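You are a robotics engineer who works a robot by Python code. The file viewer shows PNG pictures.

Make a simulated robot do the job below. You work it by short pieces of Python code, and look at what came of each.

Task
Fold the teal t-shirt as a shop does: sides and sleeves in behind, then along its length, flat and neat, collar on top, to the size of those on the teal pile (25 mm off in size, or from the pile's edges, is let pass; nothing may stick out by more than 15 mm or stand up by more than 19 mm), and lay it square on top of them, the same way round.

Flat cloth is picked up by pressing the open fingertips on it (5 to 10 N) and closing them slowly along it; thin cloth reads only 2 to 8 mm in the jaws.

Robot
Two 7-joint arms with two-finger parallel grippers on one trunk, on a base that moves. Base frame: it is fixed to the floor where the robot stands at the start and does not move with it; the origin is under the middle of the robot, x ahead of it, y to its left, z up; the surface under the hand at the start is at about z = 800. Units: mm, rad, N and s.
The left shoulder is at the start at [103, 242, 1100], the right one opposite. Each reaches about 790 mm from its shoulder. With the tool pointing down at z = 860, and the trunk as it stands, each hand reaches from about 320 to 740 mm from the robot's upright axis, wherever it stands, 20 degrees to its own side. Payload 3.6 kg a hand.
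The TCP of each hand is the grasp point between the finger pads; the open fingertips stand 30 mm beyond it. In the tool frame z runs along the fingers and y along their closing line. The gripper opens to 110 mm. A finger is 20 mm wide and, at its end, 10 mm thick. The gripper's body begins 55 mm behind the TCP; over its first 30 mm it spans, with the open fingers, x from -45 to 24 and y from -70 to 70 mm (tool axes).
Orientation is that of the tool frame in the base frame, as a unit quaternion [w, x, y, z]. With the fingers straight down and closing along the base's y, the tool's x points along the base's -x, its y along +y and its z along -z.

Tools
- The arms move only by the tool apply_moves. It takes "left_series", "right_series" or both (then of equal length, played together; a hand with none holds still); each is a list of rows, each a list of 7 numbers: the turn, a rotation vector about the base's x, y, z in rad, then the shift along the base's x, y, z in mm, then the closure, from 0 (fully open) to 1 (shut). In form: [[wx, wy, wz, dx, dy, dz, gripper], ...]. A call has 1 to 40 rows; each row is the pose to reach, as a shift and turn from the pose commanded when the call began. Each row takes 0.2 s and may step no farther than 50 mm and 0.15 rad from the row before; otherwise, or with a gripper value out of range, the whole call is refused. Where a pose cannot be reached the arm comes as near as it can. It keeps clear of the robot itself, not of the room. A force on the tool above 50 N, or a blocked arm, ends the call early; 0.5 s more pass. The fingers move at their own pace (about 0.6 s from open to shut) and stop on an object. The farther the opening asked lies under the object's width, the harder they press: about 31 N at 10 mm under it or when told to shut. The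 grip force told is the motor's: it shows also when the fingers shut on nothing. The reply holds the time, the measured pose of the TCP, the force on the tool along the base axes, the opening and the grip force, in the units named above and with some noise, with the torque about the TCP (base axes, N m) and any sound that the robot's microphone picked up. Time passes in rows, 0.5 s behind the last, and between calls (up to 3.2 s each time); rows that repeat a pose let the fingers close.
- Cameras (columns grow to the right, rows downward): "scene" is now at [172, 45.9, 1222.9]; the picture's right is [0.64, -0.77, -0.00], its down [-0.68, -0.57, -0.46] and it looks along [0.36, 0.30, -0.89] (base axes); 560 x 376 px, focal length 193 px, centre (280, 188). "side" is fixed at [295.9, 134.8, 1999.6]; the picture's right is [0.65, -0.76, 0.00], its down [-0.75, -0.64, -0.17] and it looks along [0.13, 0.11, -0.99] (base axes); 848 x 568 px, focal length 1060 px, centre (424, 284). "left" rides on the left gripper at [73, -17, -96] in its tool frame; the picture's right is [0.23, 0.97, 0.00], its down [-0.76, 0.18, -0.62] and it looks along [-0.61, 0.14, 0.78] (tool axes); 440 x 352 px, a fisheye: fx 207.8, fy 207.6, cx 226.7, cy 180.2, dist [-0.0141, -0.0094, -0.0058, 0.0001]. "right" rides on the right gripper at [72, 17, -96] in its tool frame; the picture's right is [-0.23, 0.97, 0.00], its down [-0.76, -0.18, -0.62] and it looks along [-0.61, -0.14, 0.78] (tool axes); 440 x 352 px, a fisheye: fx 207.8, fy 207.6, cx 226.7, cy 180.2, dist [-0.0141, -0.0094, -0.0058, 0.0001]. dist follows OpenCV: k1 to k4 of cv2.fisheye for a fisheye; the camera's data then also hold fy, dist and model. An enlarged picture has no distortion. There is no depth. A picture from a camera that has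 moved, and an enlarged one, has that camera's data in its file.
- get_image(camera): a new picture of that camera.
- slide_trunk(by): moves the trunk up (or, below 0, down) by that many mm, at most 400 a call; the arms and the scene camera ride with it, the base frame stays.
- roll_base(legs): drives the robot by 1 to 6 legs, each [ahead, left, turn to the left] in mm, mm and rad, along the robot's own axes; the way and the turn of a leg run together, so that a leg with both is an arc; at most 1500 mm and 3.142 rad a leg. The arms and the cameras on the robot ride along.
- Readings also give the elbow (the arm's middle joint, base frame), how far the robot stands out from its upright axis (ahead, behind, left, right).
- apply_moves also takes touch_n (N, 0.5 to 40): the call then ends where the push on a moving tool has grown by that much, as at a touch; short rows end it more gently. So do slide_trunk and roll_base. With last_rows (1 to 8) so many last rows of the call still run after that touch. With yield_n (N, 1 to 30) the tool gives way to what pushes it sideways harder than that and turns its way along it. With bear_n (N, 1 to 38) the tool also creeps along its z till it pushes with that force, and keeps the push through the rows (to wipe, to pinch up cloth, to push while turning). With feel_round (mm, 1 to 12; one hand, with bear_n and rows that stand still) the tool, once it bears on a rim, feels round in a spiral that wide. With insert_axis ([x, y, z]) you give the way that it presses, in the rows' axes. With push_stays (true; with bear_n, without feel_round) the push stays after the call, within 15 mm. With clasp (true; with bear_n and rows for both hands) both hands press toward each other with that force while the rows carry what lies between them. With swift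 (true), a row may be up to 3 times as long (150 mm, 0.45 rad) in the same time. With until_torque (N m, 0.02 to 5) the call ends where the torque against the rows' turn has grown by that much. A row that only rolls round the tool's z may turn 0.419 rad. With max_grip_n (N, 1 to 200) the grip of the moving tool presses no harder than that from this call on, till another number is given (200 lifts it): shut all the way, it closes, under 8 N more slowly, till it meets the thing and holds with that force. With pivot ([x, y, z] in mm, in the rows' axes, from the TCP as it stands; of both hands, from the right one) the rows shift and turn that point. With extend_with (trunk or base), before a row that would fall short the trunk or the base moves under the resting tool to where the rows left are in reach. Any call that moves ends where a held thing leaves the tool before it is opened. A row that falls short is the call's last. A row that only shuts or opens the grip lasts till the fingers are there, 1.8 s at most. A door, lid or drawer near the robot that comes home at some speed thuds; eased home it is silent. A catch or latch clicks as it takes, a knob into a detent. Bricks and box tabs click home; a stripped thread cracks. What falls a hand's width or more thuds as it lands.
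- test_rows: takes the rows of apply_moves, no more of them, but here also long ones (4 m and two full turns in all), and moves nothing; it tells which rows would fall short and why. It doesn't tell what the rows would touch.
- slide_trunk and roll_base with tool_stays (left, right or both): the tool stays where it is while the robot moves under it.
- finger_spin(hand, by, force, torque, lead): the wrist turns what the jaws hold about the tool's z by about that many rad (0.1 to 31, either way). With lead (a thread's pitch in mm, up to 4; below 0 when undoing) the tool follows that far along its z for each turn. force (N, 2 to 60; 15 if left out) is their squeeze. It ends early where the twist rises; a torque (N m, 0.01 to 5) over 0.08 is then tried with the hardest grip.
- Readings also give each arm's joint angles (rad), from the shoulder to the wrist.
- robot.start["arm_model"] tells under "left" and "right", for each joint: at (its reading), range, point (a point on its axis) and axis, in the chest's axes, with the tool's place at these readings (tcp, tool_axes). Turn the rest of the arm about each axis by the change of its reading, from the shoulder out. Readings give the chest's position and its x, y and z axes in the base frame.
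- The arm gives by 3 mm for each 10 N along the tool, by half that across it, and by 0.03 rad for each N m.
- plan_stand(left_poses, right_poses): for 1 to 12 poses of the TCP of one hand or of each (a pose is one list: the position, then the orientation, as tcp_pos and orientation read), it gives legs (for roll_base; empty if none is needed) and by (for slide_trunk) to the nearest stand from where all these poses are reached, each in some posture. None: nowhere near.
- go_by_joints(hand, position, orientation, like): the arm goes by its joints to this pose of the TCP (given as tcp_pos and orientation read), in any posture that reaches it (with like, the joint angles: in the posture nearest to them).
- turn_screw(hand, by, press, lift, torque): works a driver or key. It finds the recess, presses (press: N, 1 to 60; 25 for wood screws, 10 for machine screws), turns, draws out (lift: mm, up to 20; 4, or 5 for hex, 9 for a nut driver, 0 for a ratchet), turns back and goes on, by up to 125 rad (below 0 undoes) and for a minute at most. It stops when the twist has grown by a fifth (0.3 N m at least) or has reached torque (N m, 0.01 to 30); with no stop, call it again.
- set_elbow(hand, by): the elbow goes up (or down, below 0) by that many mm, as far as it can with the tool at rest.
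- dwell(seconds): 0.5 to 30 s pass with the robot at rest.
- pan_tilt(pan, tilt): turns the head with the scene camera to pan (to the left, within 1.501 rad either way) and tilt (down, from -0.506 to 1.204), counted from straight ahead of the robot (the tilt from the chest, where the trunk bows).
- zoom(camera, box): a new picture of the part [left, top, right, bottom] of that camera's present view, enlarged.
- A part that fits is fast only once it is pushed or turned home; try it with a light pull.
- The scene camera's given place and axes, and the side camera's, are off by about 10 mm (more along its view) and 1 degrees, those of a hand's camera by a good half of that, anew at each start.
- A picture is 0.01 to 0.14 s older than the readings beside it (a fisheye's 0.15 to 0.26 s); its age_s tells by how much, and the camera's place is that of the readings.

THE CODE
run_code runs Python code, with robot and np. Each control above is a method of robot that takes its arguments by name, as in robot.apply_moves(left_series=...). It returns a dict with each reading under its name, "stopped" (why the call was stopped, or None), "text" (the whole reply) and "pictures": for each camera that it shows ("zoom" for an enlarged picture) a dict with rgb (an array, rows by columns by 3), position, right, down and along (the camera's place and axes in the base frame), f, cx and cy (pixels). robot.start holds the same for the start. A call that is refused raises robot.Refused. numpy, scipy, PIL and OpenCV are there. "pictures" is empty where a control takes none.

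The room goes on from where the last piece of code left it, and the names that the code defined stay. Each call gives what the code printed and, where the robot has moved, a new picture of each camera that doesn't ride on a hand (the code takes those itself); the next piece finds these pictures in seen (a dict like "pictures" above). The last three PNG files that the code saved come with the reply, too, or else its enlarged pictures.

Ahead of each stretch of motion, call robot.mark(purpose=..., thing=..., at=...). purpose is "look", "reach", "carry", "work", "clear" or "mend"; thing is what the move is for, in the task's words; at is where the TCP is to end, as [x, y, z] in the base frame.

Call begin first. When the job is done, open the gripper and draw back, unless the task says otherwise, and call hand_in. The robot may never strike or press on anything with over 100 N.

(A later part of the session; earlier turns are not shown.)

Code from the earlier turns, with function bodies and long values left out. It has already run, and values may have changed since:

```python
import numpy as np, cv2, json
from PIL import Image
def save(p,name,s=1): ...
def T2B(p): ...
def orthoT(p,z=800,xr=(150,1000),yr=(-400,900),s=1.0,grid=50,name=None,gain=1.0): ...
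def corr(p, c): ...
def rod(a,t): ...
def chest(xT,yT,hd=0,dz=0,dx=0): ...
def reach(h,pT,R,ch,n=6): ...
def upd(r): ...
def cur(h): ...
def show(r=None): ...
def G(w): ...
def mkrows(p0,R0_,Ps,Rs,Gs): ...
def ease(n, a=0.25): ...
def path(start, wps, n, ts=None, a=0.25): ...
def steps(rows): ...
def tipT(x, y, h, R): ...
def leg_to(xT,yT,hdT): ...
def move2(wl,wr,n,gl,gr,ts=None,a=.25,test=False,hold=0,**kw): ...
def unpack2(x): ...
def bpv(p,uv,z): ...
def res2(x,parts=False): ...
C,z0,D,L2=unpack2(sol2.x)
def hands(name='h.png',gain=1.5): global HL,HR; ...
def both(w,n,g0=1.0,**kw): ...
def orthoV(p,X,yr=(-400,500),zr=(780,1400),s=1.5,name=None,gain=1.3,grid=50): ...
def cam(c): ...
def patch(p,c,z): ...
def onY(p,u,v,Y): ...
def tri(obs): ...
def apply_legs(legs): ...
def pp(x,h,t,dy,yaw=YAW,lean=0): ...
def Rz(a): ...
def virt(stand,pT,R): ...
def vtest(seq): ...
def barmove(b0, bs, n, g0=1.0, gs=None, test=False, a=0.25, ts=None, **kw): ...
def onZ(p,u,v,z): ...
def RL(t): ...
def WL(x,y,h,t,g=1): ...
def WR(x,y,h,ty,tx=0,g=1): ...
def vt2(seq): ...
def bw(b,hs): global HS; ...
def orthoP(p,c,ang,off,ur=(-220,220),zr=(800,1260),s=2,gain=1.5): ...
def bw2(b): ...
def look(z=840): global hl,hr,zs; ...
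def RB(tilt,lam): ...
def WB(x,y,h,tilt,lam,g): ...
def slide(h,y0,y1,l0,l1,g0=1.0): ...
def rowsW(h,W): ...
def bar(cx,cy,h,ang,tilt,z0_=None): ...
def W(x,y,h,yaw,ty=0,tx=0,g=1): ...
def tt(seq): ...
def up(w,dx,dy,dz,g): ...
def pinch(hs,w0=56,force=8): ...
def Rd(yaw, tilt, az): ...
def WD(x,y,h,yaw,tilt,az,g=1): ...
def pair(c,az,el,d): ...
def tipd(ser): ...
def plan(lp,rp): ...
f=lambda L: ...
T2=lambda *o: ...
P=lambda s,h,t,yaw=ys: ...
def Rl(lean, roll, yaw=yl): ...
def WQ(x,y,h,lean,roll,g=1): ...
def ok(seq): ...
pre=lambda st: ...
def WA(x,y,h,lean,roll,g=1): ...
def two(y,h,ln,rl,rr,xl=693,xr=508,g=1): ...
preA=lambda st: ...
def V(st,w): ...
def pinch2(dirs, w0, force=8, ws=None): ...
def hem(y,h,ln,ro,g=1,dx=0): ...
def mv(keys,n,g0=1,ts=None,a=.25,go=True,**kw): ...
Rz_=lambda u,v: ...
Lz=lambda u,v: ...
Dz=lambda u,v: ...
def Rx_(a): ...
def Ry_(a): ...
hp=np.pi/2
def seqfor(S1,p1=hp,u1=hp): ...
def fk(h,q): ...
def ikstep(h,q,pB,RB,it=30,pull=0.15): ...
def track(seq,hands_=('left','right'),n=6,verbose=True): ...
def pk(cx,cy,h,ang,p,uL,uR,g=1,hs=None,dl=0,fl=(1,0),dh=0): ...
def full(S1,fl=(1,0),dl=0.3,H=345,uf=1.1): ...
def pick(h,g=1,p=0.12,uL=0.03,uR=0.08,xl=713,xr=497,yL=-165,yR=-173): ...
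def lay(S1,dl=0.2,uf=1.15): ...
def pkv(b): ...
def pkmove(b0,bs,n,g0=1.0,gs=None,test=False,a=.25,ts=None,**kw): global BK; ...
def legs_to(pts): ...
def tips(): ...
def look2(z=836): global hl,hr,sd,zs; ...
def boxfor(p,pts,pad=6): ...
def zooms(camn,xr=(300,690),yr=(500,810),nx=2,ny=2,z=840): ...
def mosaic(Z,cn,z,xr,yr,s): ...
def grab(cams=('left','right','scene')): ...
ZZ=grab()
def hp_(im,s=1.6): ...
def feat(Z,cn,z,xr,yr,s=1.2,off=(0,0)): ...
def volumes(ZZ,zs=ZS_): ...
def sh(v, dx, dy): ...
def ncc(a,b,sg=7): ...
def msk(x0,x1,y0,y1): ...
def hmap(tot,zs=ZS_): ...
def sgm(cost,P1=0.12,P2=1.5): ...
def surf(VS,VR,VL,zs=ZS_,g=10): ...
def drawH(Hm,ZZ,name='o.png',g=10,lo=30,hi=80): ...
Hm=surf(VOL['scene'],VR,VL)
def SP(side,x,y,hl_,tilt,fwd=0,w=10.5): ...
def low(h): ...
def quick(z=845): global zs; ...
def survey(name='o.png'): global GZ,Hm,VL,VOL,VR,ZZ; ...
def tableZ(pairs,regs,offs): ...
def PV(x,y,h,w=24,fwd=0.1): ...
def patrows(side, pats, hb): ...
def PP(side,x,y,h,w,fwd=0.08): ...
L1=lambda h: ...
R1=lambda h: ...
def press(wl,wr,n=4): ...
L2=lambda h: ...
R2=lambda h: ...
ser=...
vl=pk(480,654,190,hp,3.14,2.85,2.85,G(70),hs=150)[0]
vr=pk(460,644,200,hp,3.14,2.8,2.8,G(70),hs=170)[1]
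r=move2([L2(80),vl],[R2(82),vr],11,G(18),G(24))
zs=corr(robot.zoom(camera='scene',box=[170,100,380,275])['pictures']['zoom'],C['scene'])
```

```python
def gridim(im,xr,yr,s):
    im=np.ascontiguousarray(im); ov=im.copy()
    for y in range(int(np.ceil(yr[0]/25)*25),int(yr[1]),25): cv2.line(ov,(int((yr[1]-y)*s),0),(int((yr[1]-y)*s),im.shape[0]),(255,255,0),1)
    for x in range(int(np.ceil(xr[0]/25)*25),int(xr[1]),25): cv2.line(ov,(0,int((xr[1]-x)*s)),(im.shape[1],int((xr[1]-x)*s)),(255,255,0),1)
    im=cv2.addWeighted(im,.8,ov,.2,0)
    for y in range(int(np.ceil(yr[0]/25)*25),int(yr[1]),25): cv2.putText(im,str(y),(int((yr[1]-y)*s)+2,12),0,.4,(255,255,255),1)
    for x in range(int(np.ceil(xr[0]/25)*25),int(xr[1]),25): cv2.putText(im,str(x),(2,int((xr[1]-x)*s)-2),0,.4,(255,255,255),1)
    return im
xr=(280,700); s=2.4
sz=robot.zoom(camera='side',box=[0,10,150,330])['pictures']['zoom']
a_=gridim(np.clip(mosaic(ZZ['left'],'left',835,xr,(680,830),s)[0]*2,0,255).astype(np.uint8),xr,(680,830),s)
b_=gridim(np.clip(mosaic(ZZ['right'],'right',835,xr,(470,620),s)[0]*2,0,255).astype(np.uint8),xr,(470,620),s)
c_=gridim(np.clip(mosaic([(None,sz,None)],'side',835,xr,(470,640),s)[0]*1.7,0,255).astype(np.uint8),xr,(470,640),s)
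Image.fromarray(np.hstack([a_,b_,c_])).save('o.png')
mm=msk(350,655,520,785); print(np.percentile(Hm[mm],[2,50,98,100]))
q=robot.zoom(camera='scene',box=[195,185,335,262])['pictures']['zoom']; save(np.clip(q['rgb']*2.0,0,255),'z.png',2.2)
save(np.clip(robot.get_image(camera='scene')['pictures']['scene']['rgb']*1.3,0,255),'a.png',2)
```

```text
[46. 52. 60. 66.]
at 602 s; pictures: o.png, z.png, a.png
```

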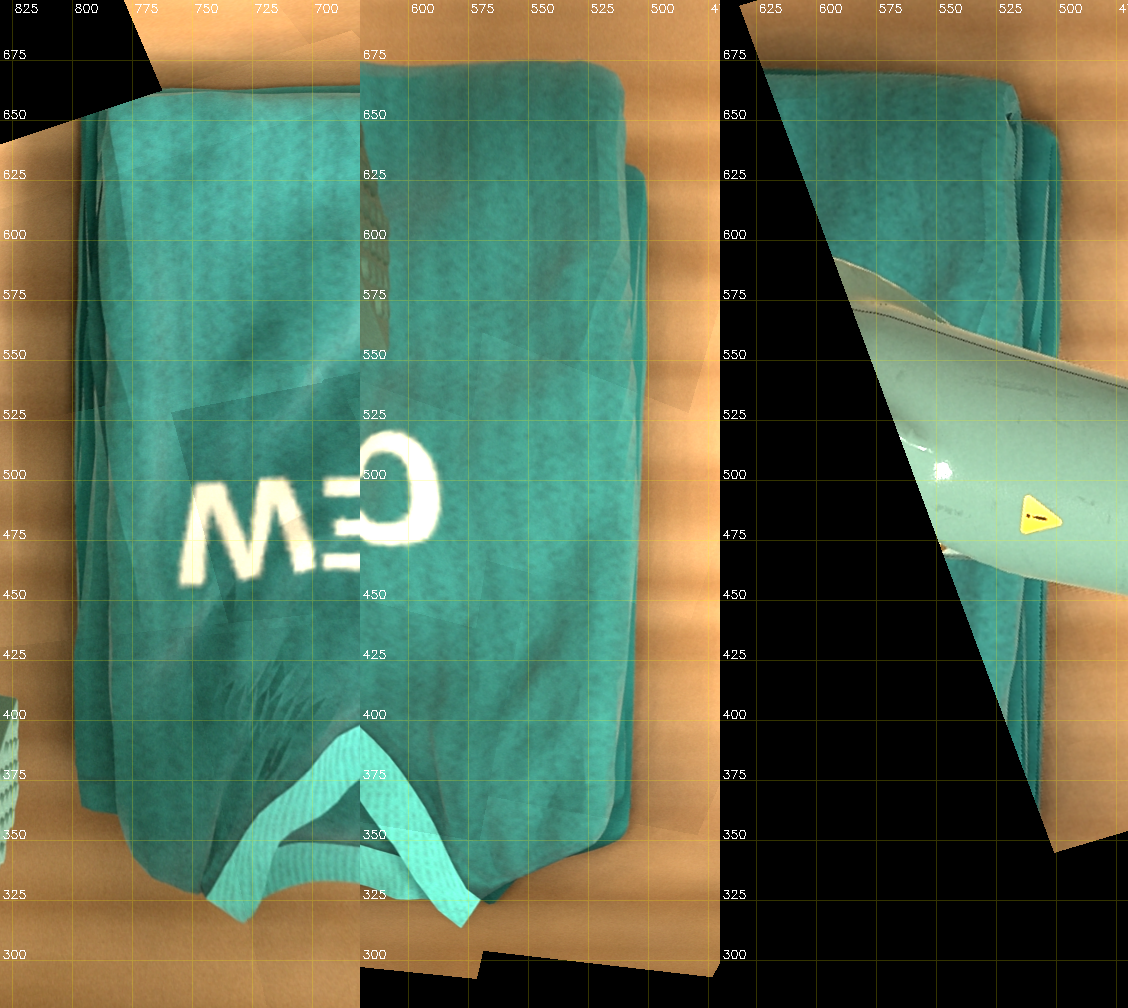

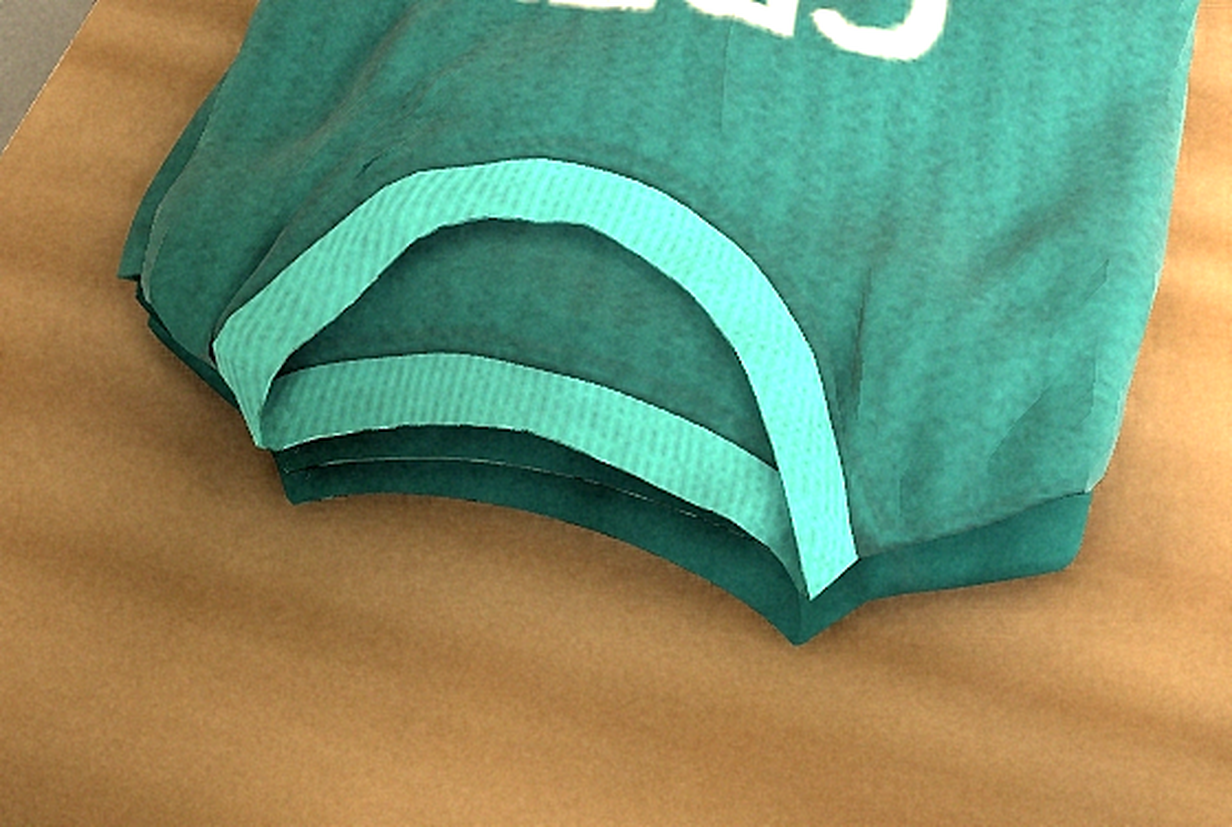

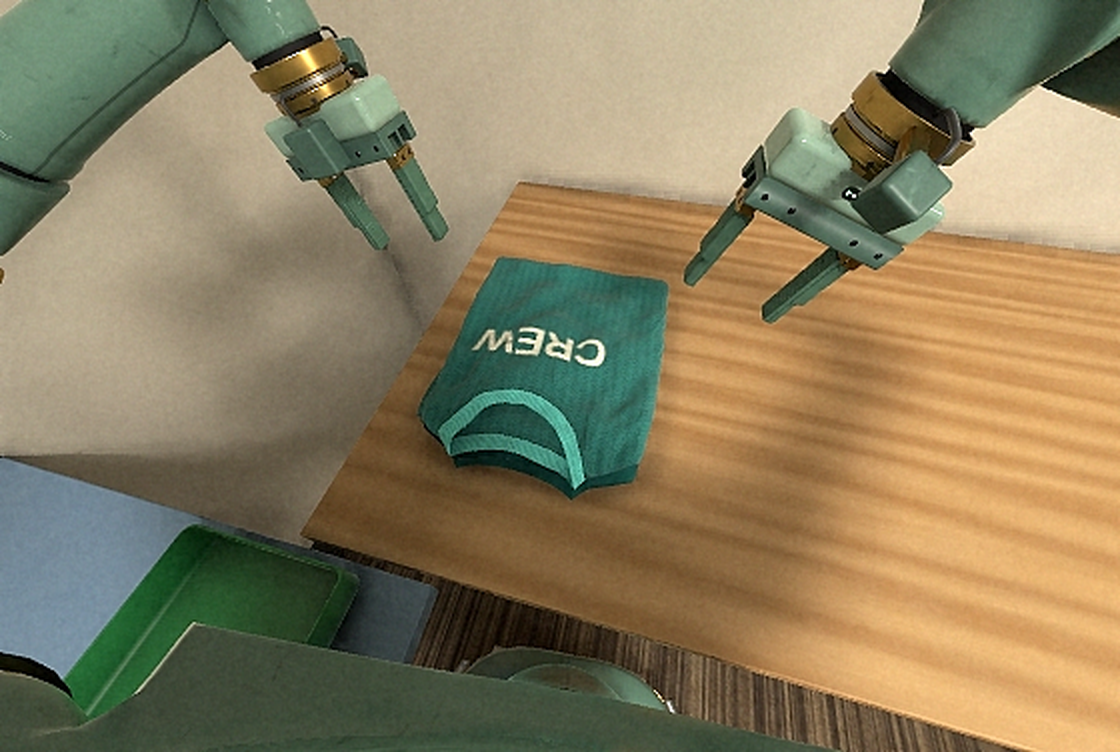

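```python
robot.mark(purpose='work',thing='teal t-shirt: cover the hem corner with the shoulder',at=[float(v) for v in T2B([392,770,874])])
def leftedge(name='o.png',z=838):
    Z=zooms('left',xr=(310,620),yr=(700,820),nx=3,ny=1,z=z)
    return gridim(np.clip(mosaic(Z,'left',z,(300,600),(690,830),3.2)[0]*2,0,255).astype(np.uint8),(300,600),(690,830),3.2)
e0=leftedge()
r=move2([SP('left',392,762,75,0.3),SP('left',392,760,41,0.3)],None,9,G(70),G(70))
e1=leftedge()
r=move2([SP('left',392,770,41,0.3)],None,4,G(10),G(70))
e2=leftedge(); print(low('left'))
Image.fromarray(np.hstack([e0,e1,e2])).save('o.png')
zs=corr(robot.zoom(camera='scene',box=[170,100,380,275])['pictures']['zoom'],C['scene']); save(np.clip(zs['rgb']*1.6,0,255),'z.png',1.6)
```

```text
left max step (np.float64(29.1), np.float64(0.002))
stopped: None
left T [392.  754.2 875.3] z-axis [-0.   -0.29 -0.96] y-axis [-0.   -0.96  0.29] F(T) [0.2 0.2 0.3] w 9.8 gf 0.0 q [1.29, 0.95, -1.11, 2.14, -2.21, 1.8, 0.45]
right T [ 460.2  463.1 1029.1] z-axis [ 0.    0.34 -0.94] y-axis [-0.    0.94  0.34] F(T) [-0.1  0.1  0. ] w 70.6 gf 0.0 q [1.89, 0.74, -1.32, 1.96, -1.88, 1.8, -2.35]
base [-227.2, 479.8, 0.502] chest [-155.8, 518.1, 1105.4] t 604.4
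left max step (np.float64(3.1), np.float64(0.001))
stopped: None
left T [392.3 764.3 875.5] z-axis [-0.   -0.29 -0.96] y-axis [-0.   -0.96  0.29] F(T) [ 0.1 -0.1  0.3] w 9.8 gf 0.1 q [1.29, 0.98, -1.11, 2.14, -2.19, 1.8, 0.42]
right T [ 460.2  463.1 1029. ] z-axis [ 0.    0.34 -0.94] y-axis [-0.    0.94  0.34] F(T) [-0.1  0.1  0. ] w 70.6 gf 0.0 q [1.89, 0.74, -1.32, 1.96, -1.88, 1.8, -2.35]
base [-227.2, 479.8, 0.502] chest [-155.8, 518.1, 1105.4] t 605.5
[392.3 769.7  41.4]
at 606 s; pictures: scene, side, o.png, z.png
```

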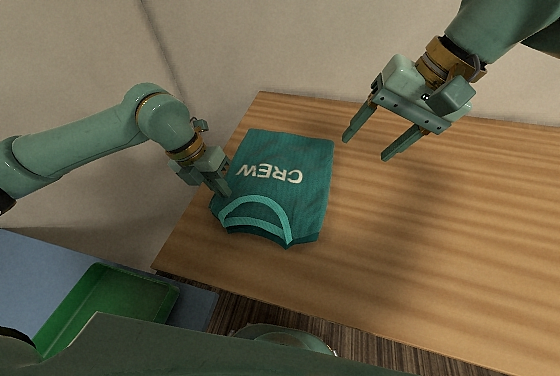

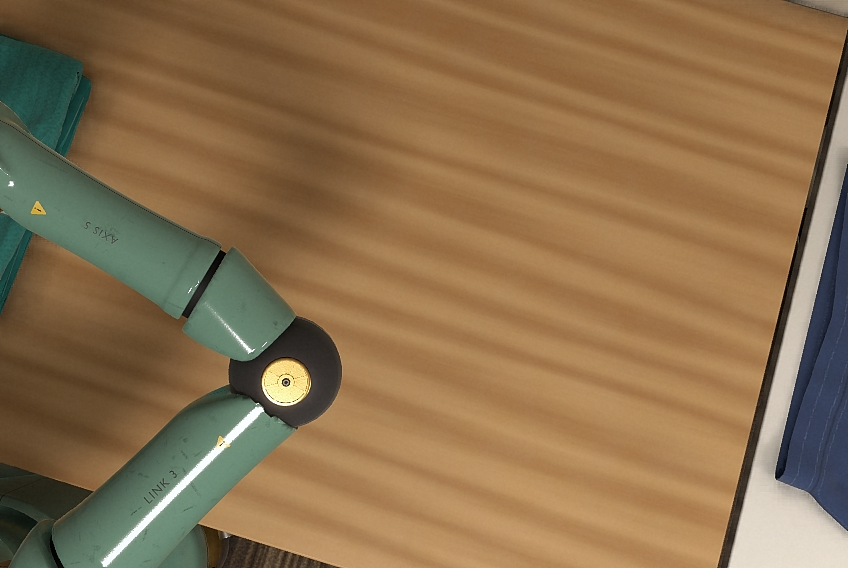

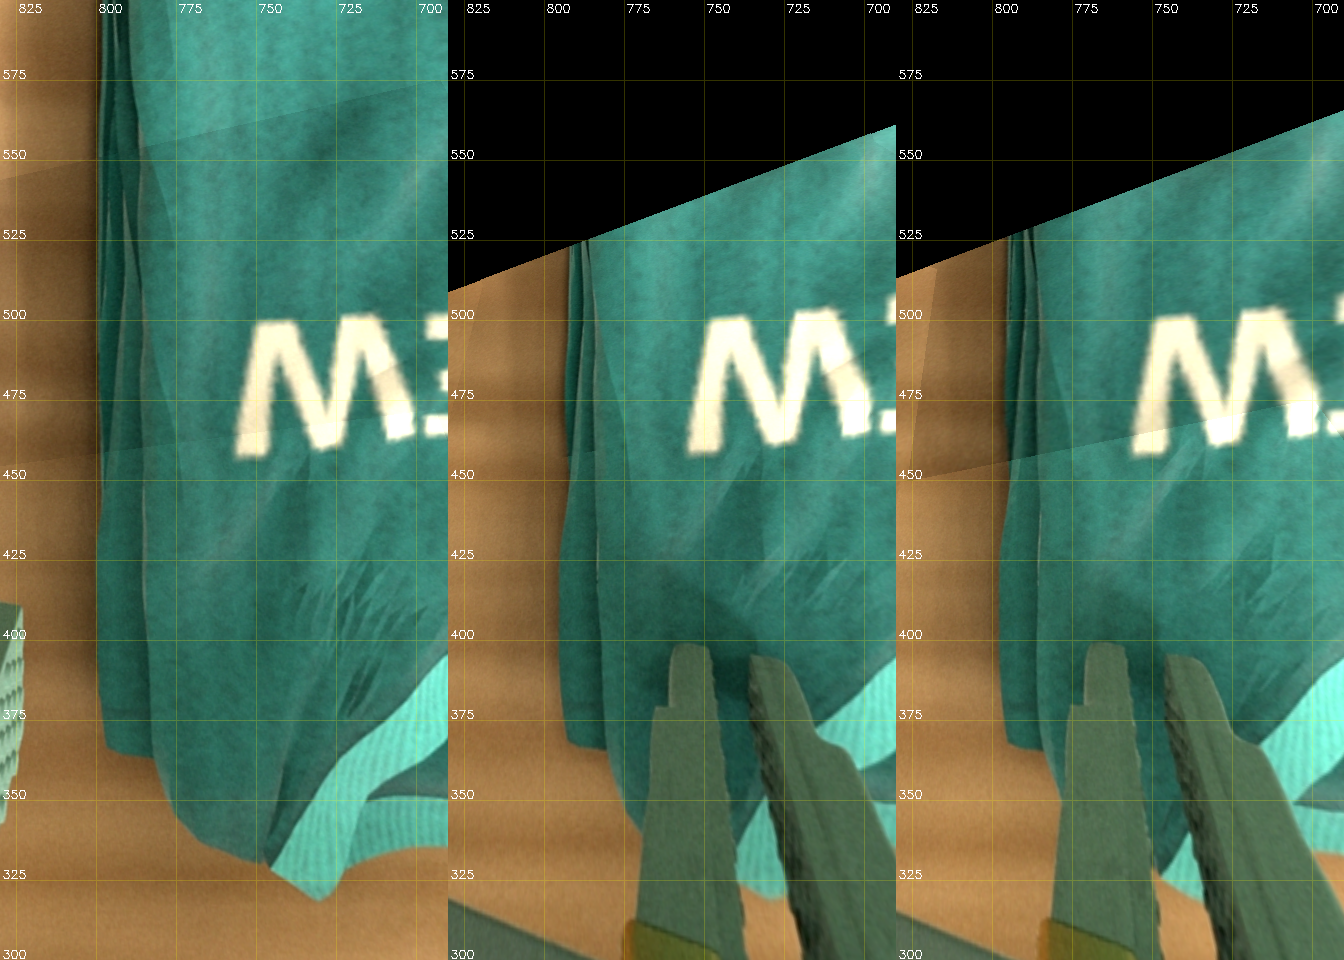

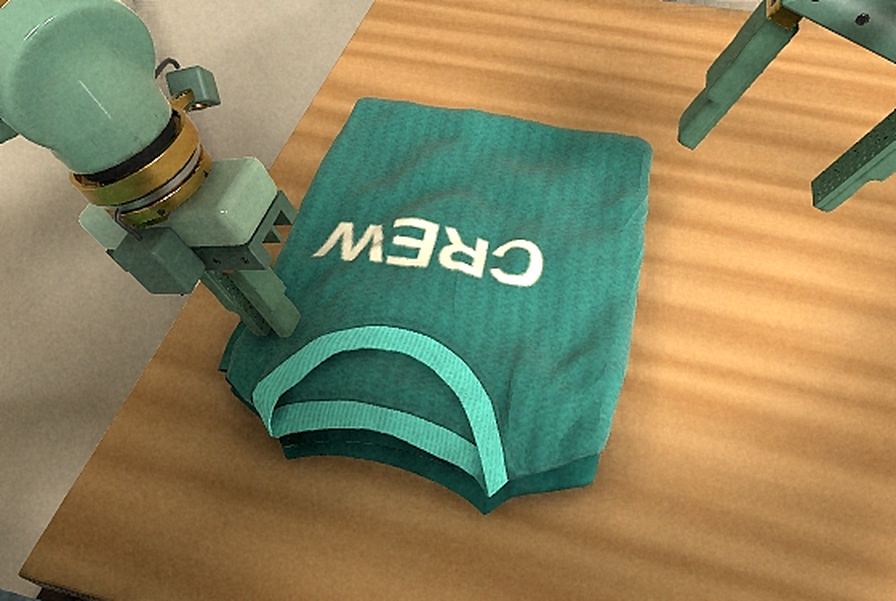

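```python
r=move2([SP('left',391,780,38,0.3)],None,4,G(10),G(70))
e3=leftedge(); print(low('left'))
Image.fromarray(np.hstack([e1,e2,e3])).save('o.png')
zs=corr(robot.zoom(camera='scene',box=[170,100,380,275])['pictures']['zoom'],C['scene']); save(np.clip(zs['rgb']*1.6,0,255),'z.png',1.6)
```

```text
left max step (np.float64(3.2), np.float64(0.001))
stopped: None
left T [391.1 774.2 871.9] z-axis [-0.   -0.29 -0.96] y-axis [-0.   -0.96  0.29] F(T) [ 0.1 -0.   0.1] w 9.8 gf 0.0 q [1.27, 1.01, -1.1, 2.14, -2.18, 1.78, 0.39]
right T [ 460.3  463.  1028.9] z-axis [ 0.    0.34 -0.94] y-axis [-0.    0.94  0.34] F(T) [-0.1  0.   0. ] w 70.6 gf 0.1 q [1.89, 0.74, -1.32, 1.96, -1.88, 1.8, -2.35]
base [-227.2, 479.8, 0.502] chest [-155.7, 518.0, 1105.4] t 606.7
[391.2 779.6  37.8]
at 607 s; pictures: scene, side, o.png, z.png
```

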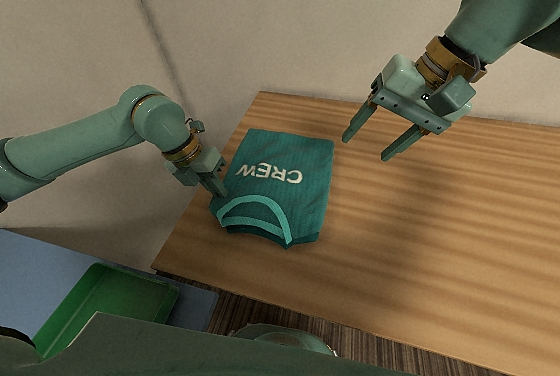

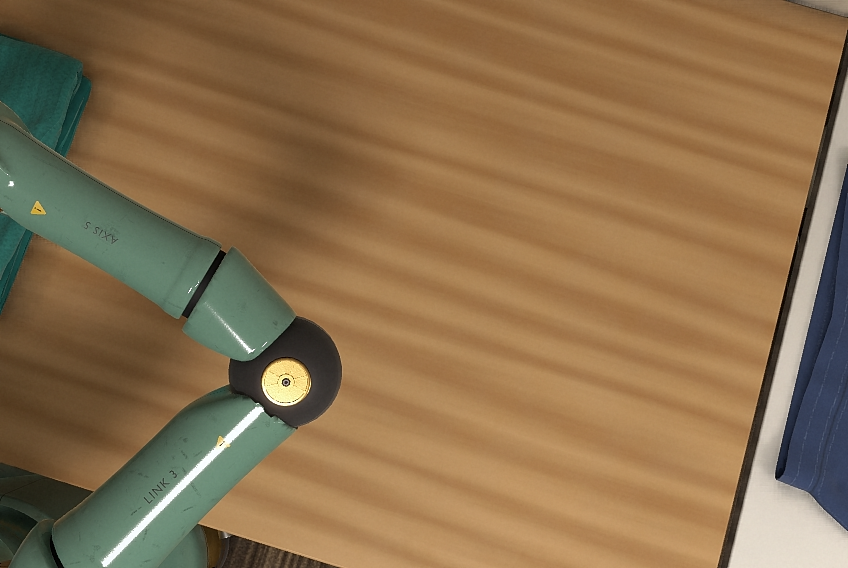

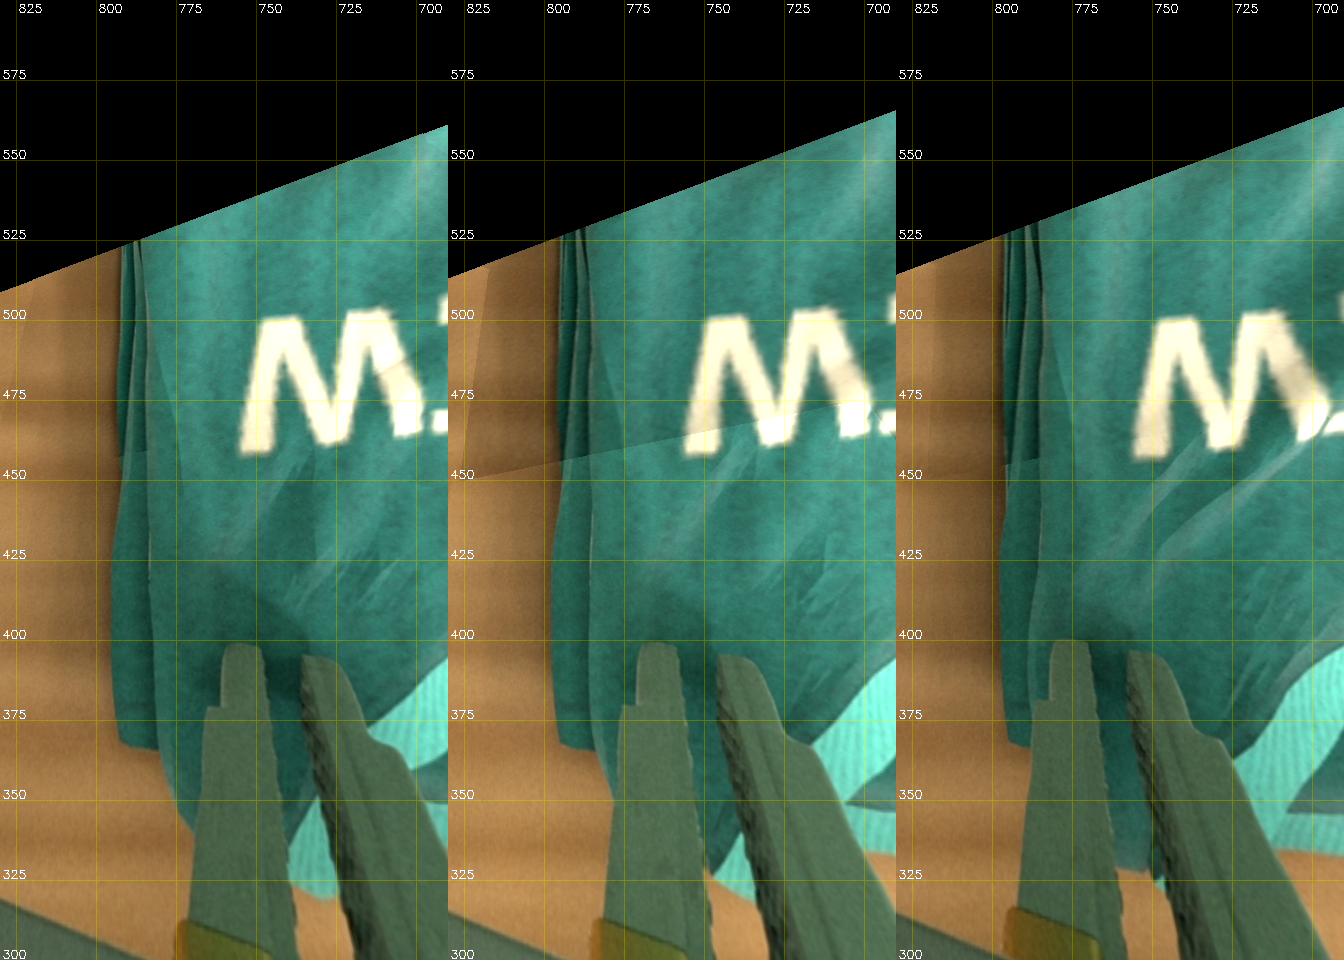

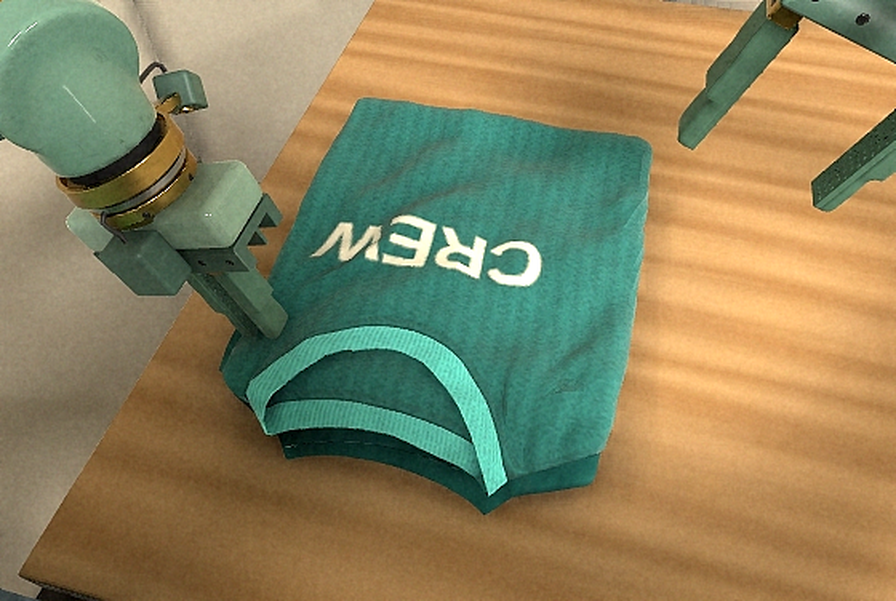

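```python
robot.mark(purpose='clear',thing='teal t-shirt on the pile',at=[float(v) for v in T2B([480,813,1020])])
w_=SP('left',393,784,80,0.3)
r=move2([w_,vl],None,9,G(10),G(70))
survey('a.png'); e4=leftedge(); Image.fromarray(np.hstack([e0,e4])).save('o.png')
print(np.percentile(Hm[msk(350,655,520,782)],[2,50,98,100]))
zs=corr(robot.zoom(camera='scene',box=[170,100,380,275])['pictures']['zoom'],C['scene']); save(np.clip(zs['rgb']*1.6,0,255),'z.png',1.6)
```

```text
left max step (np.float64(27.8), np.float64(0.002))
stopped: None
left T [ 479.3  812.5 1020. ] z-axis [-0.   -0.29 -0.96] y-axis [ 0.01 -0.96  0.29] F(T) [-0.2 -0.1  0.1] w 69.8 gf 0.0 q [1.74, 0.87, -1.16, 1.69, -2.1, 2.16, 0.03]
right T [ 460.3  463.2 1029. ] z-axis [ 0.    0.34 -0.94] y-axis [-0.    0.94  0.34] F(T) [-0.1  0.1  0. ] w 70.6 gf 0.1 q [1.89, 0.74, -1.32, 1.96, -1.88, 1.8, -2.35]
base [-227.2, 479.8, 0.502] chest [-155.8, 518.2, 1105.4] t 609.0
right (0.566, np.float64(0.0)) left (0.865, -5.0, -2.5)
table [(0.37, np.float64(791.0)), (0.09, np.float64(792.0)), (0.32, np.float64(792.0))]
[44. 52. 58. 64.]
at 609 s; pictures: scene, side, a.png, o.png, z.png
```

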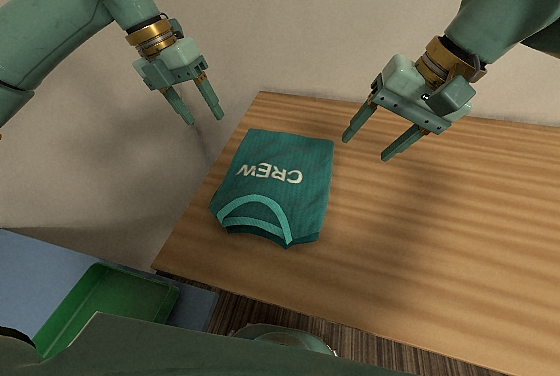

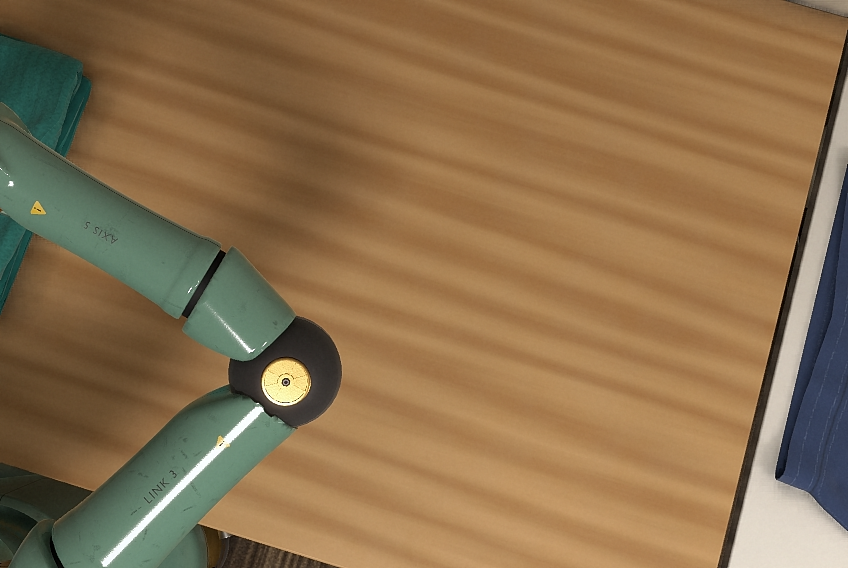

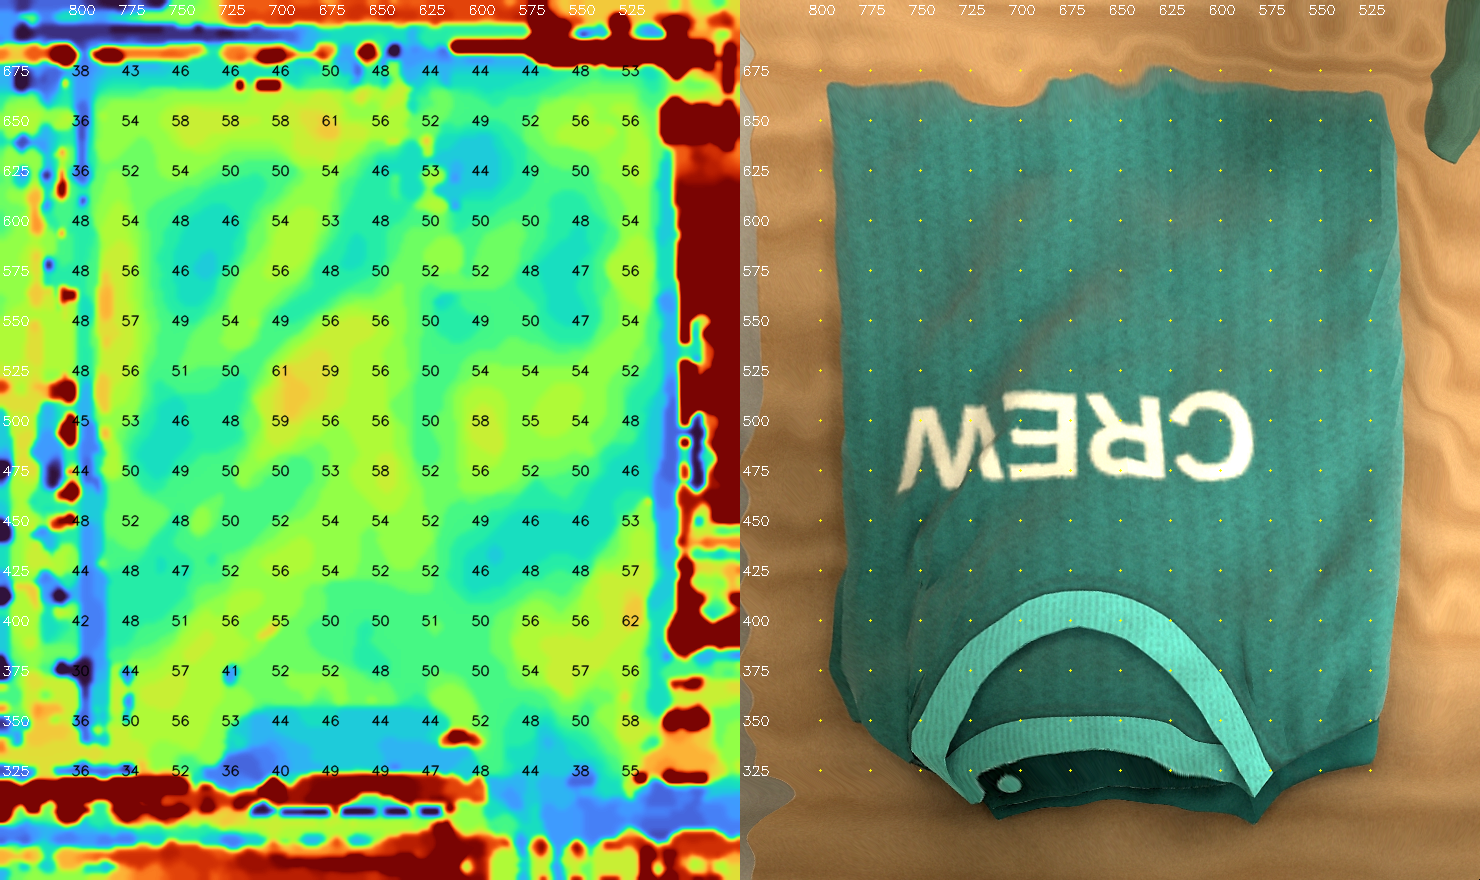

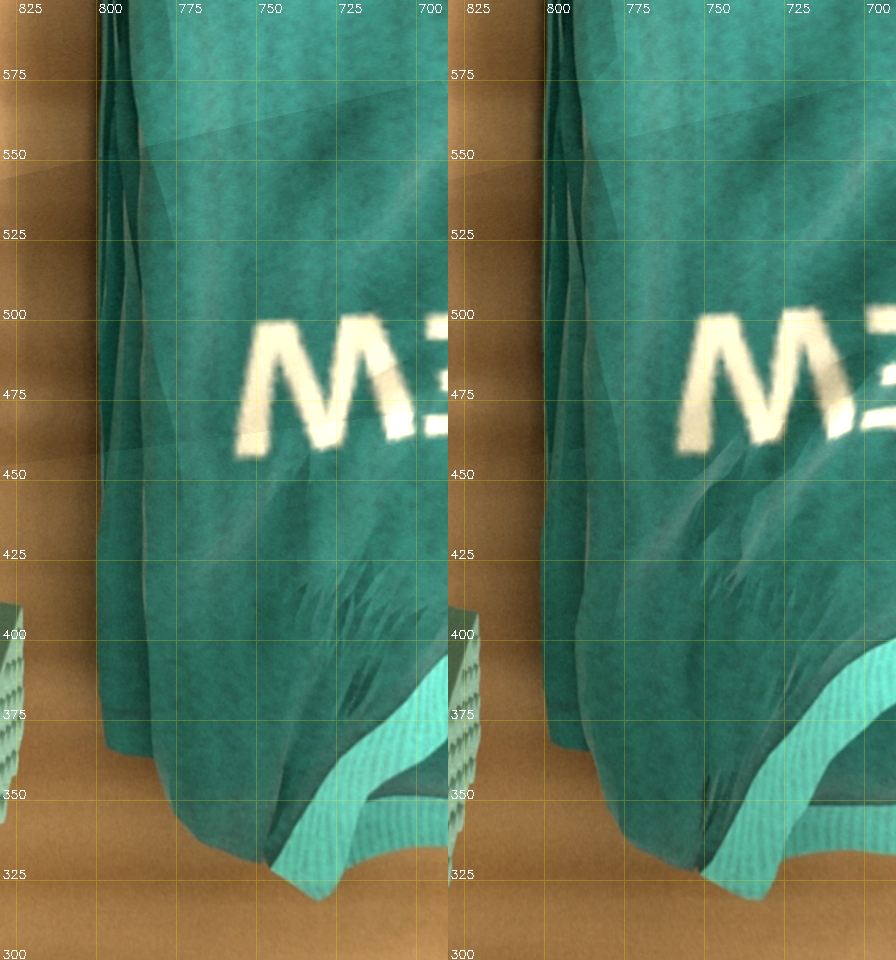

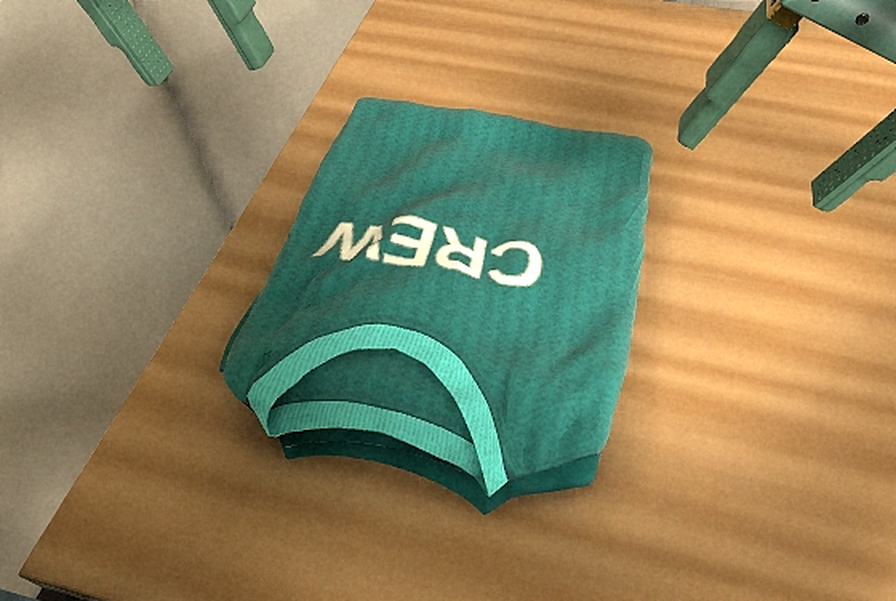

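```python
robot.mark(purpose='clear',thing='teal t-shirt on the pile',at=[float(v) for v in T2B([420,830,1080])])
fl_=pk(420,654,250,hp,3.14,2.85,2.85,0.0,hs=165)[0]; fr_=pk(420,634,250,hp,3.14,2.8,2.8,0.0,hs=190)[1]
ser=move2([fl_],[fr_],6,G(70),G(70),test=True)
r=robot.apply_moves(**ser); show(r)
zs=corr(robot.zoom(camera='scene',box=[170,100,380,275])['pictures']['zoom'],C['scene']); save(np.clip(zs['rgb']*1.6,0,255),'z.png',1.6)
orthoT(zs,838,(280,720),(470,850),2,25,'o.png',1.6); hands()
```

```text
left max step (np.float64(17.2), np.float64(0.002))
right max step (np.float64(14.2), np.float64(0.001))
every row is in reach
stopped: None
left T [ 420.4  827.6 1079.1] z-axis [ 0.01 -0.29 -0.96] y-axis [-0.   -0.96  0.29] F(T) [-0.2 -0.1 -0.1] w 110.0 gf 0.1 q [1.86, 1.0, -1.11, 1.85, -2.03, 2.31, 0.03]
right T [ 420.2  434.5 1079.3] z-axis [-0.01  0.34 -0.94] y-axis [0.   0.94 0.34] F(T) [-0.   0.2  0. ] w 109.6 gf 0.1 q [1.99, 0.83, -1.24, 2.06, -1.78, 1.92, -2.34]
base [-227.2, 479.8, 0.502] chest [-155.7, 518.1, 1105.4] t 610.8
at 611 s; pictures: scene, side, z.png, o.png, h.png
```

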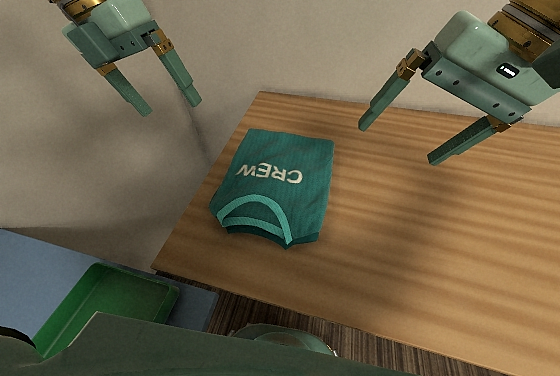

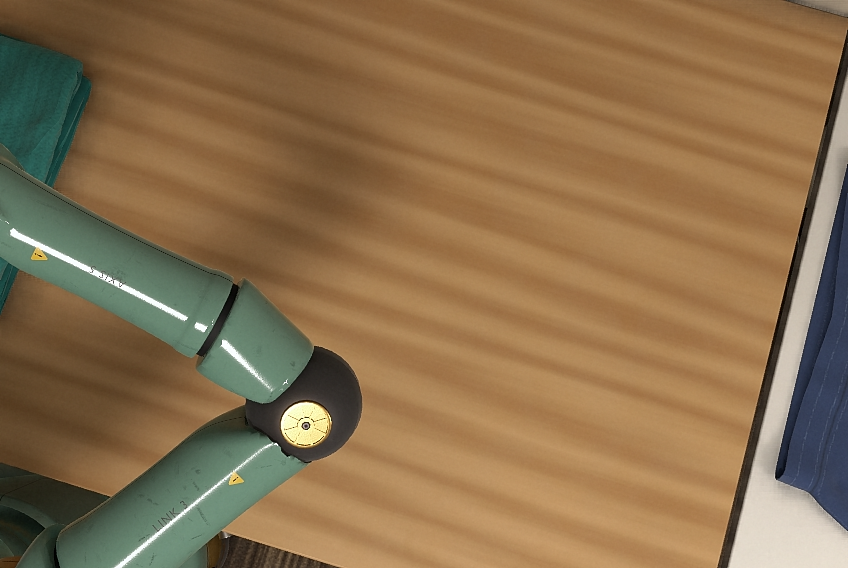

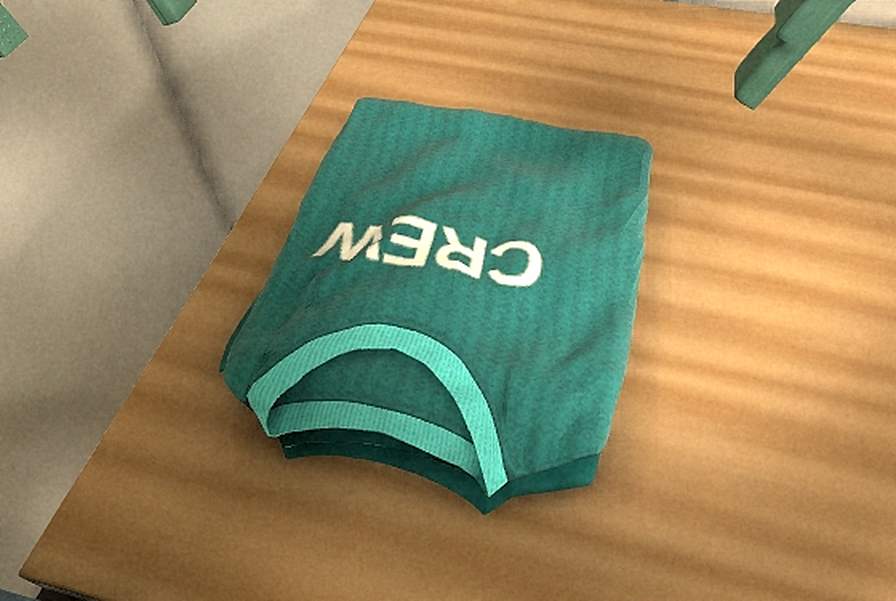

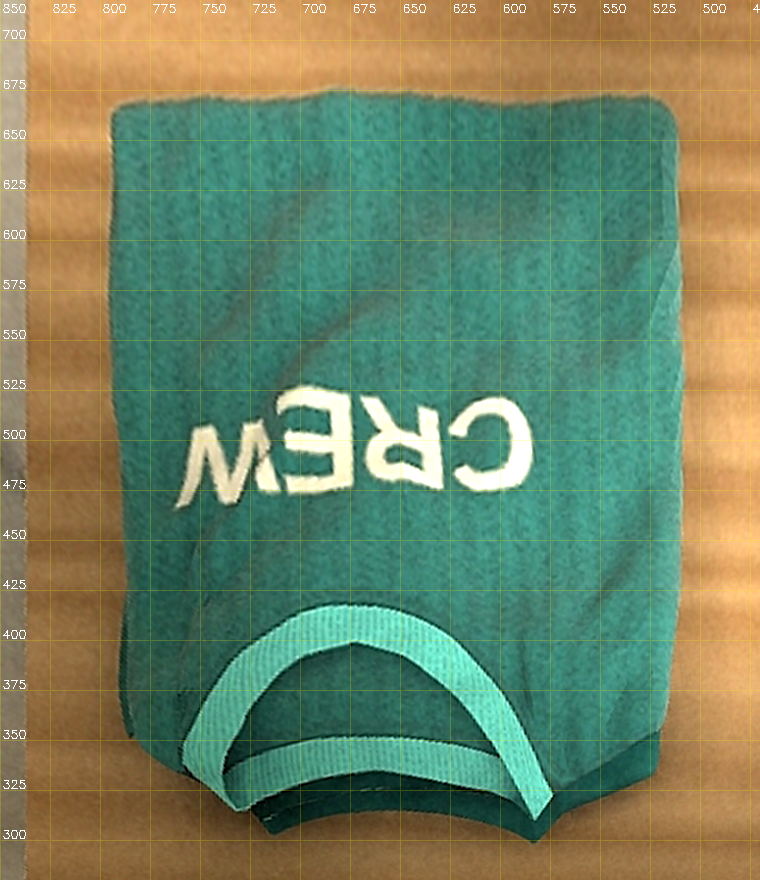

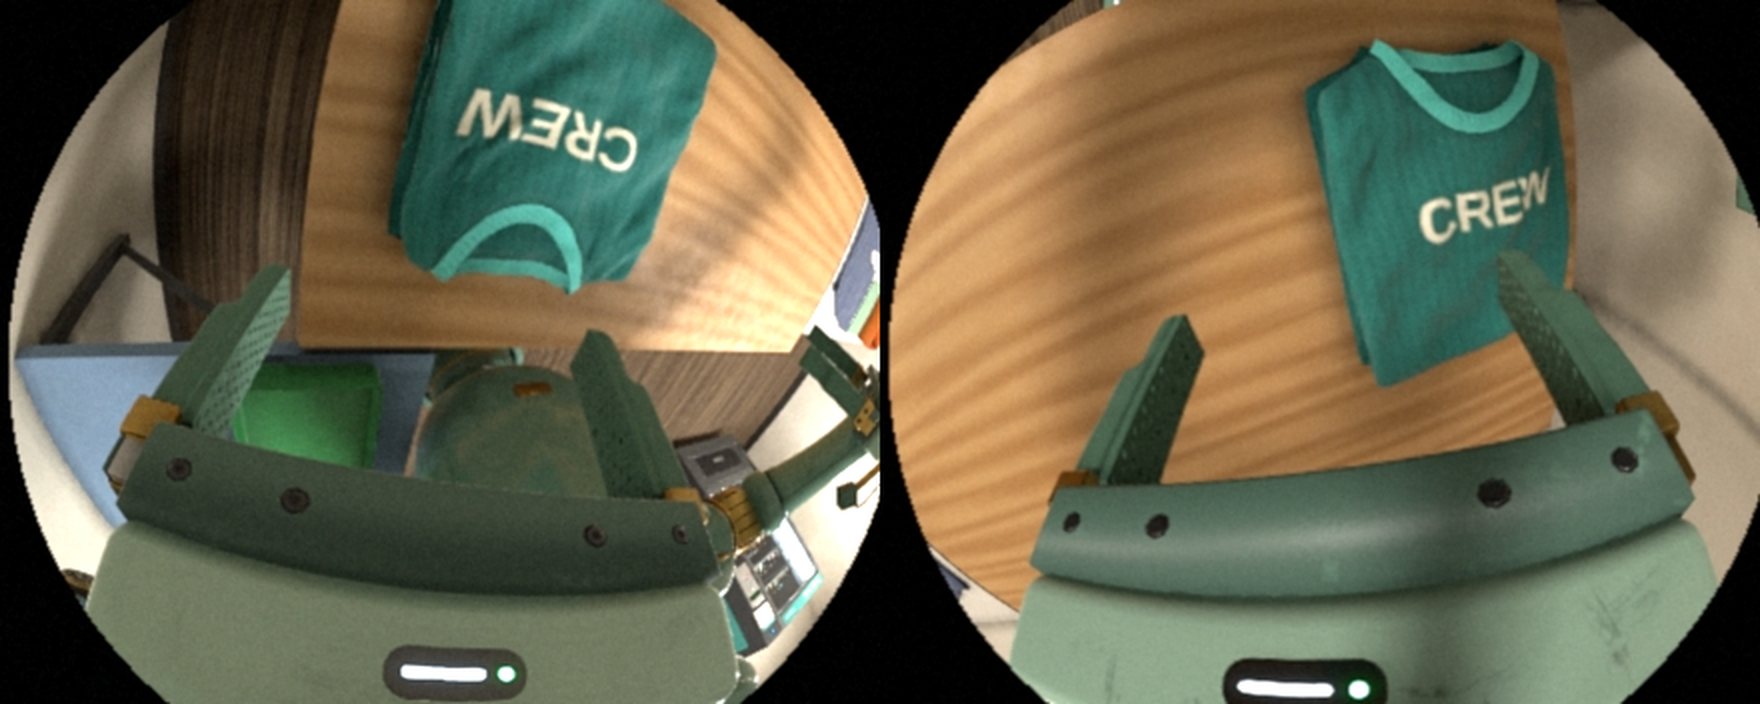

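Request:
hand_in()

```text
Handed in.
```

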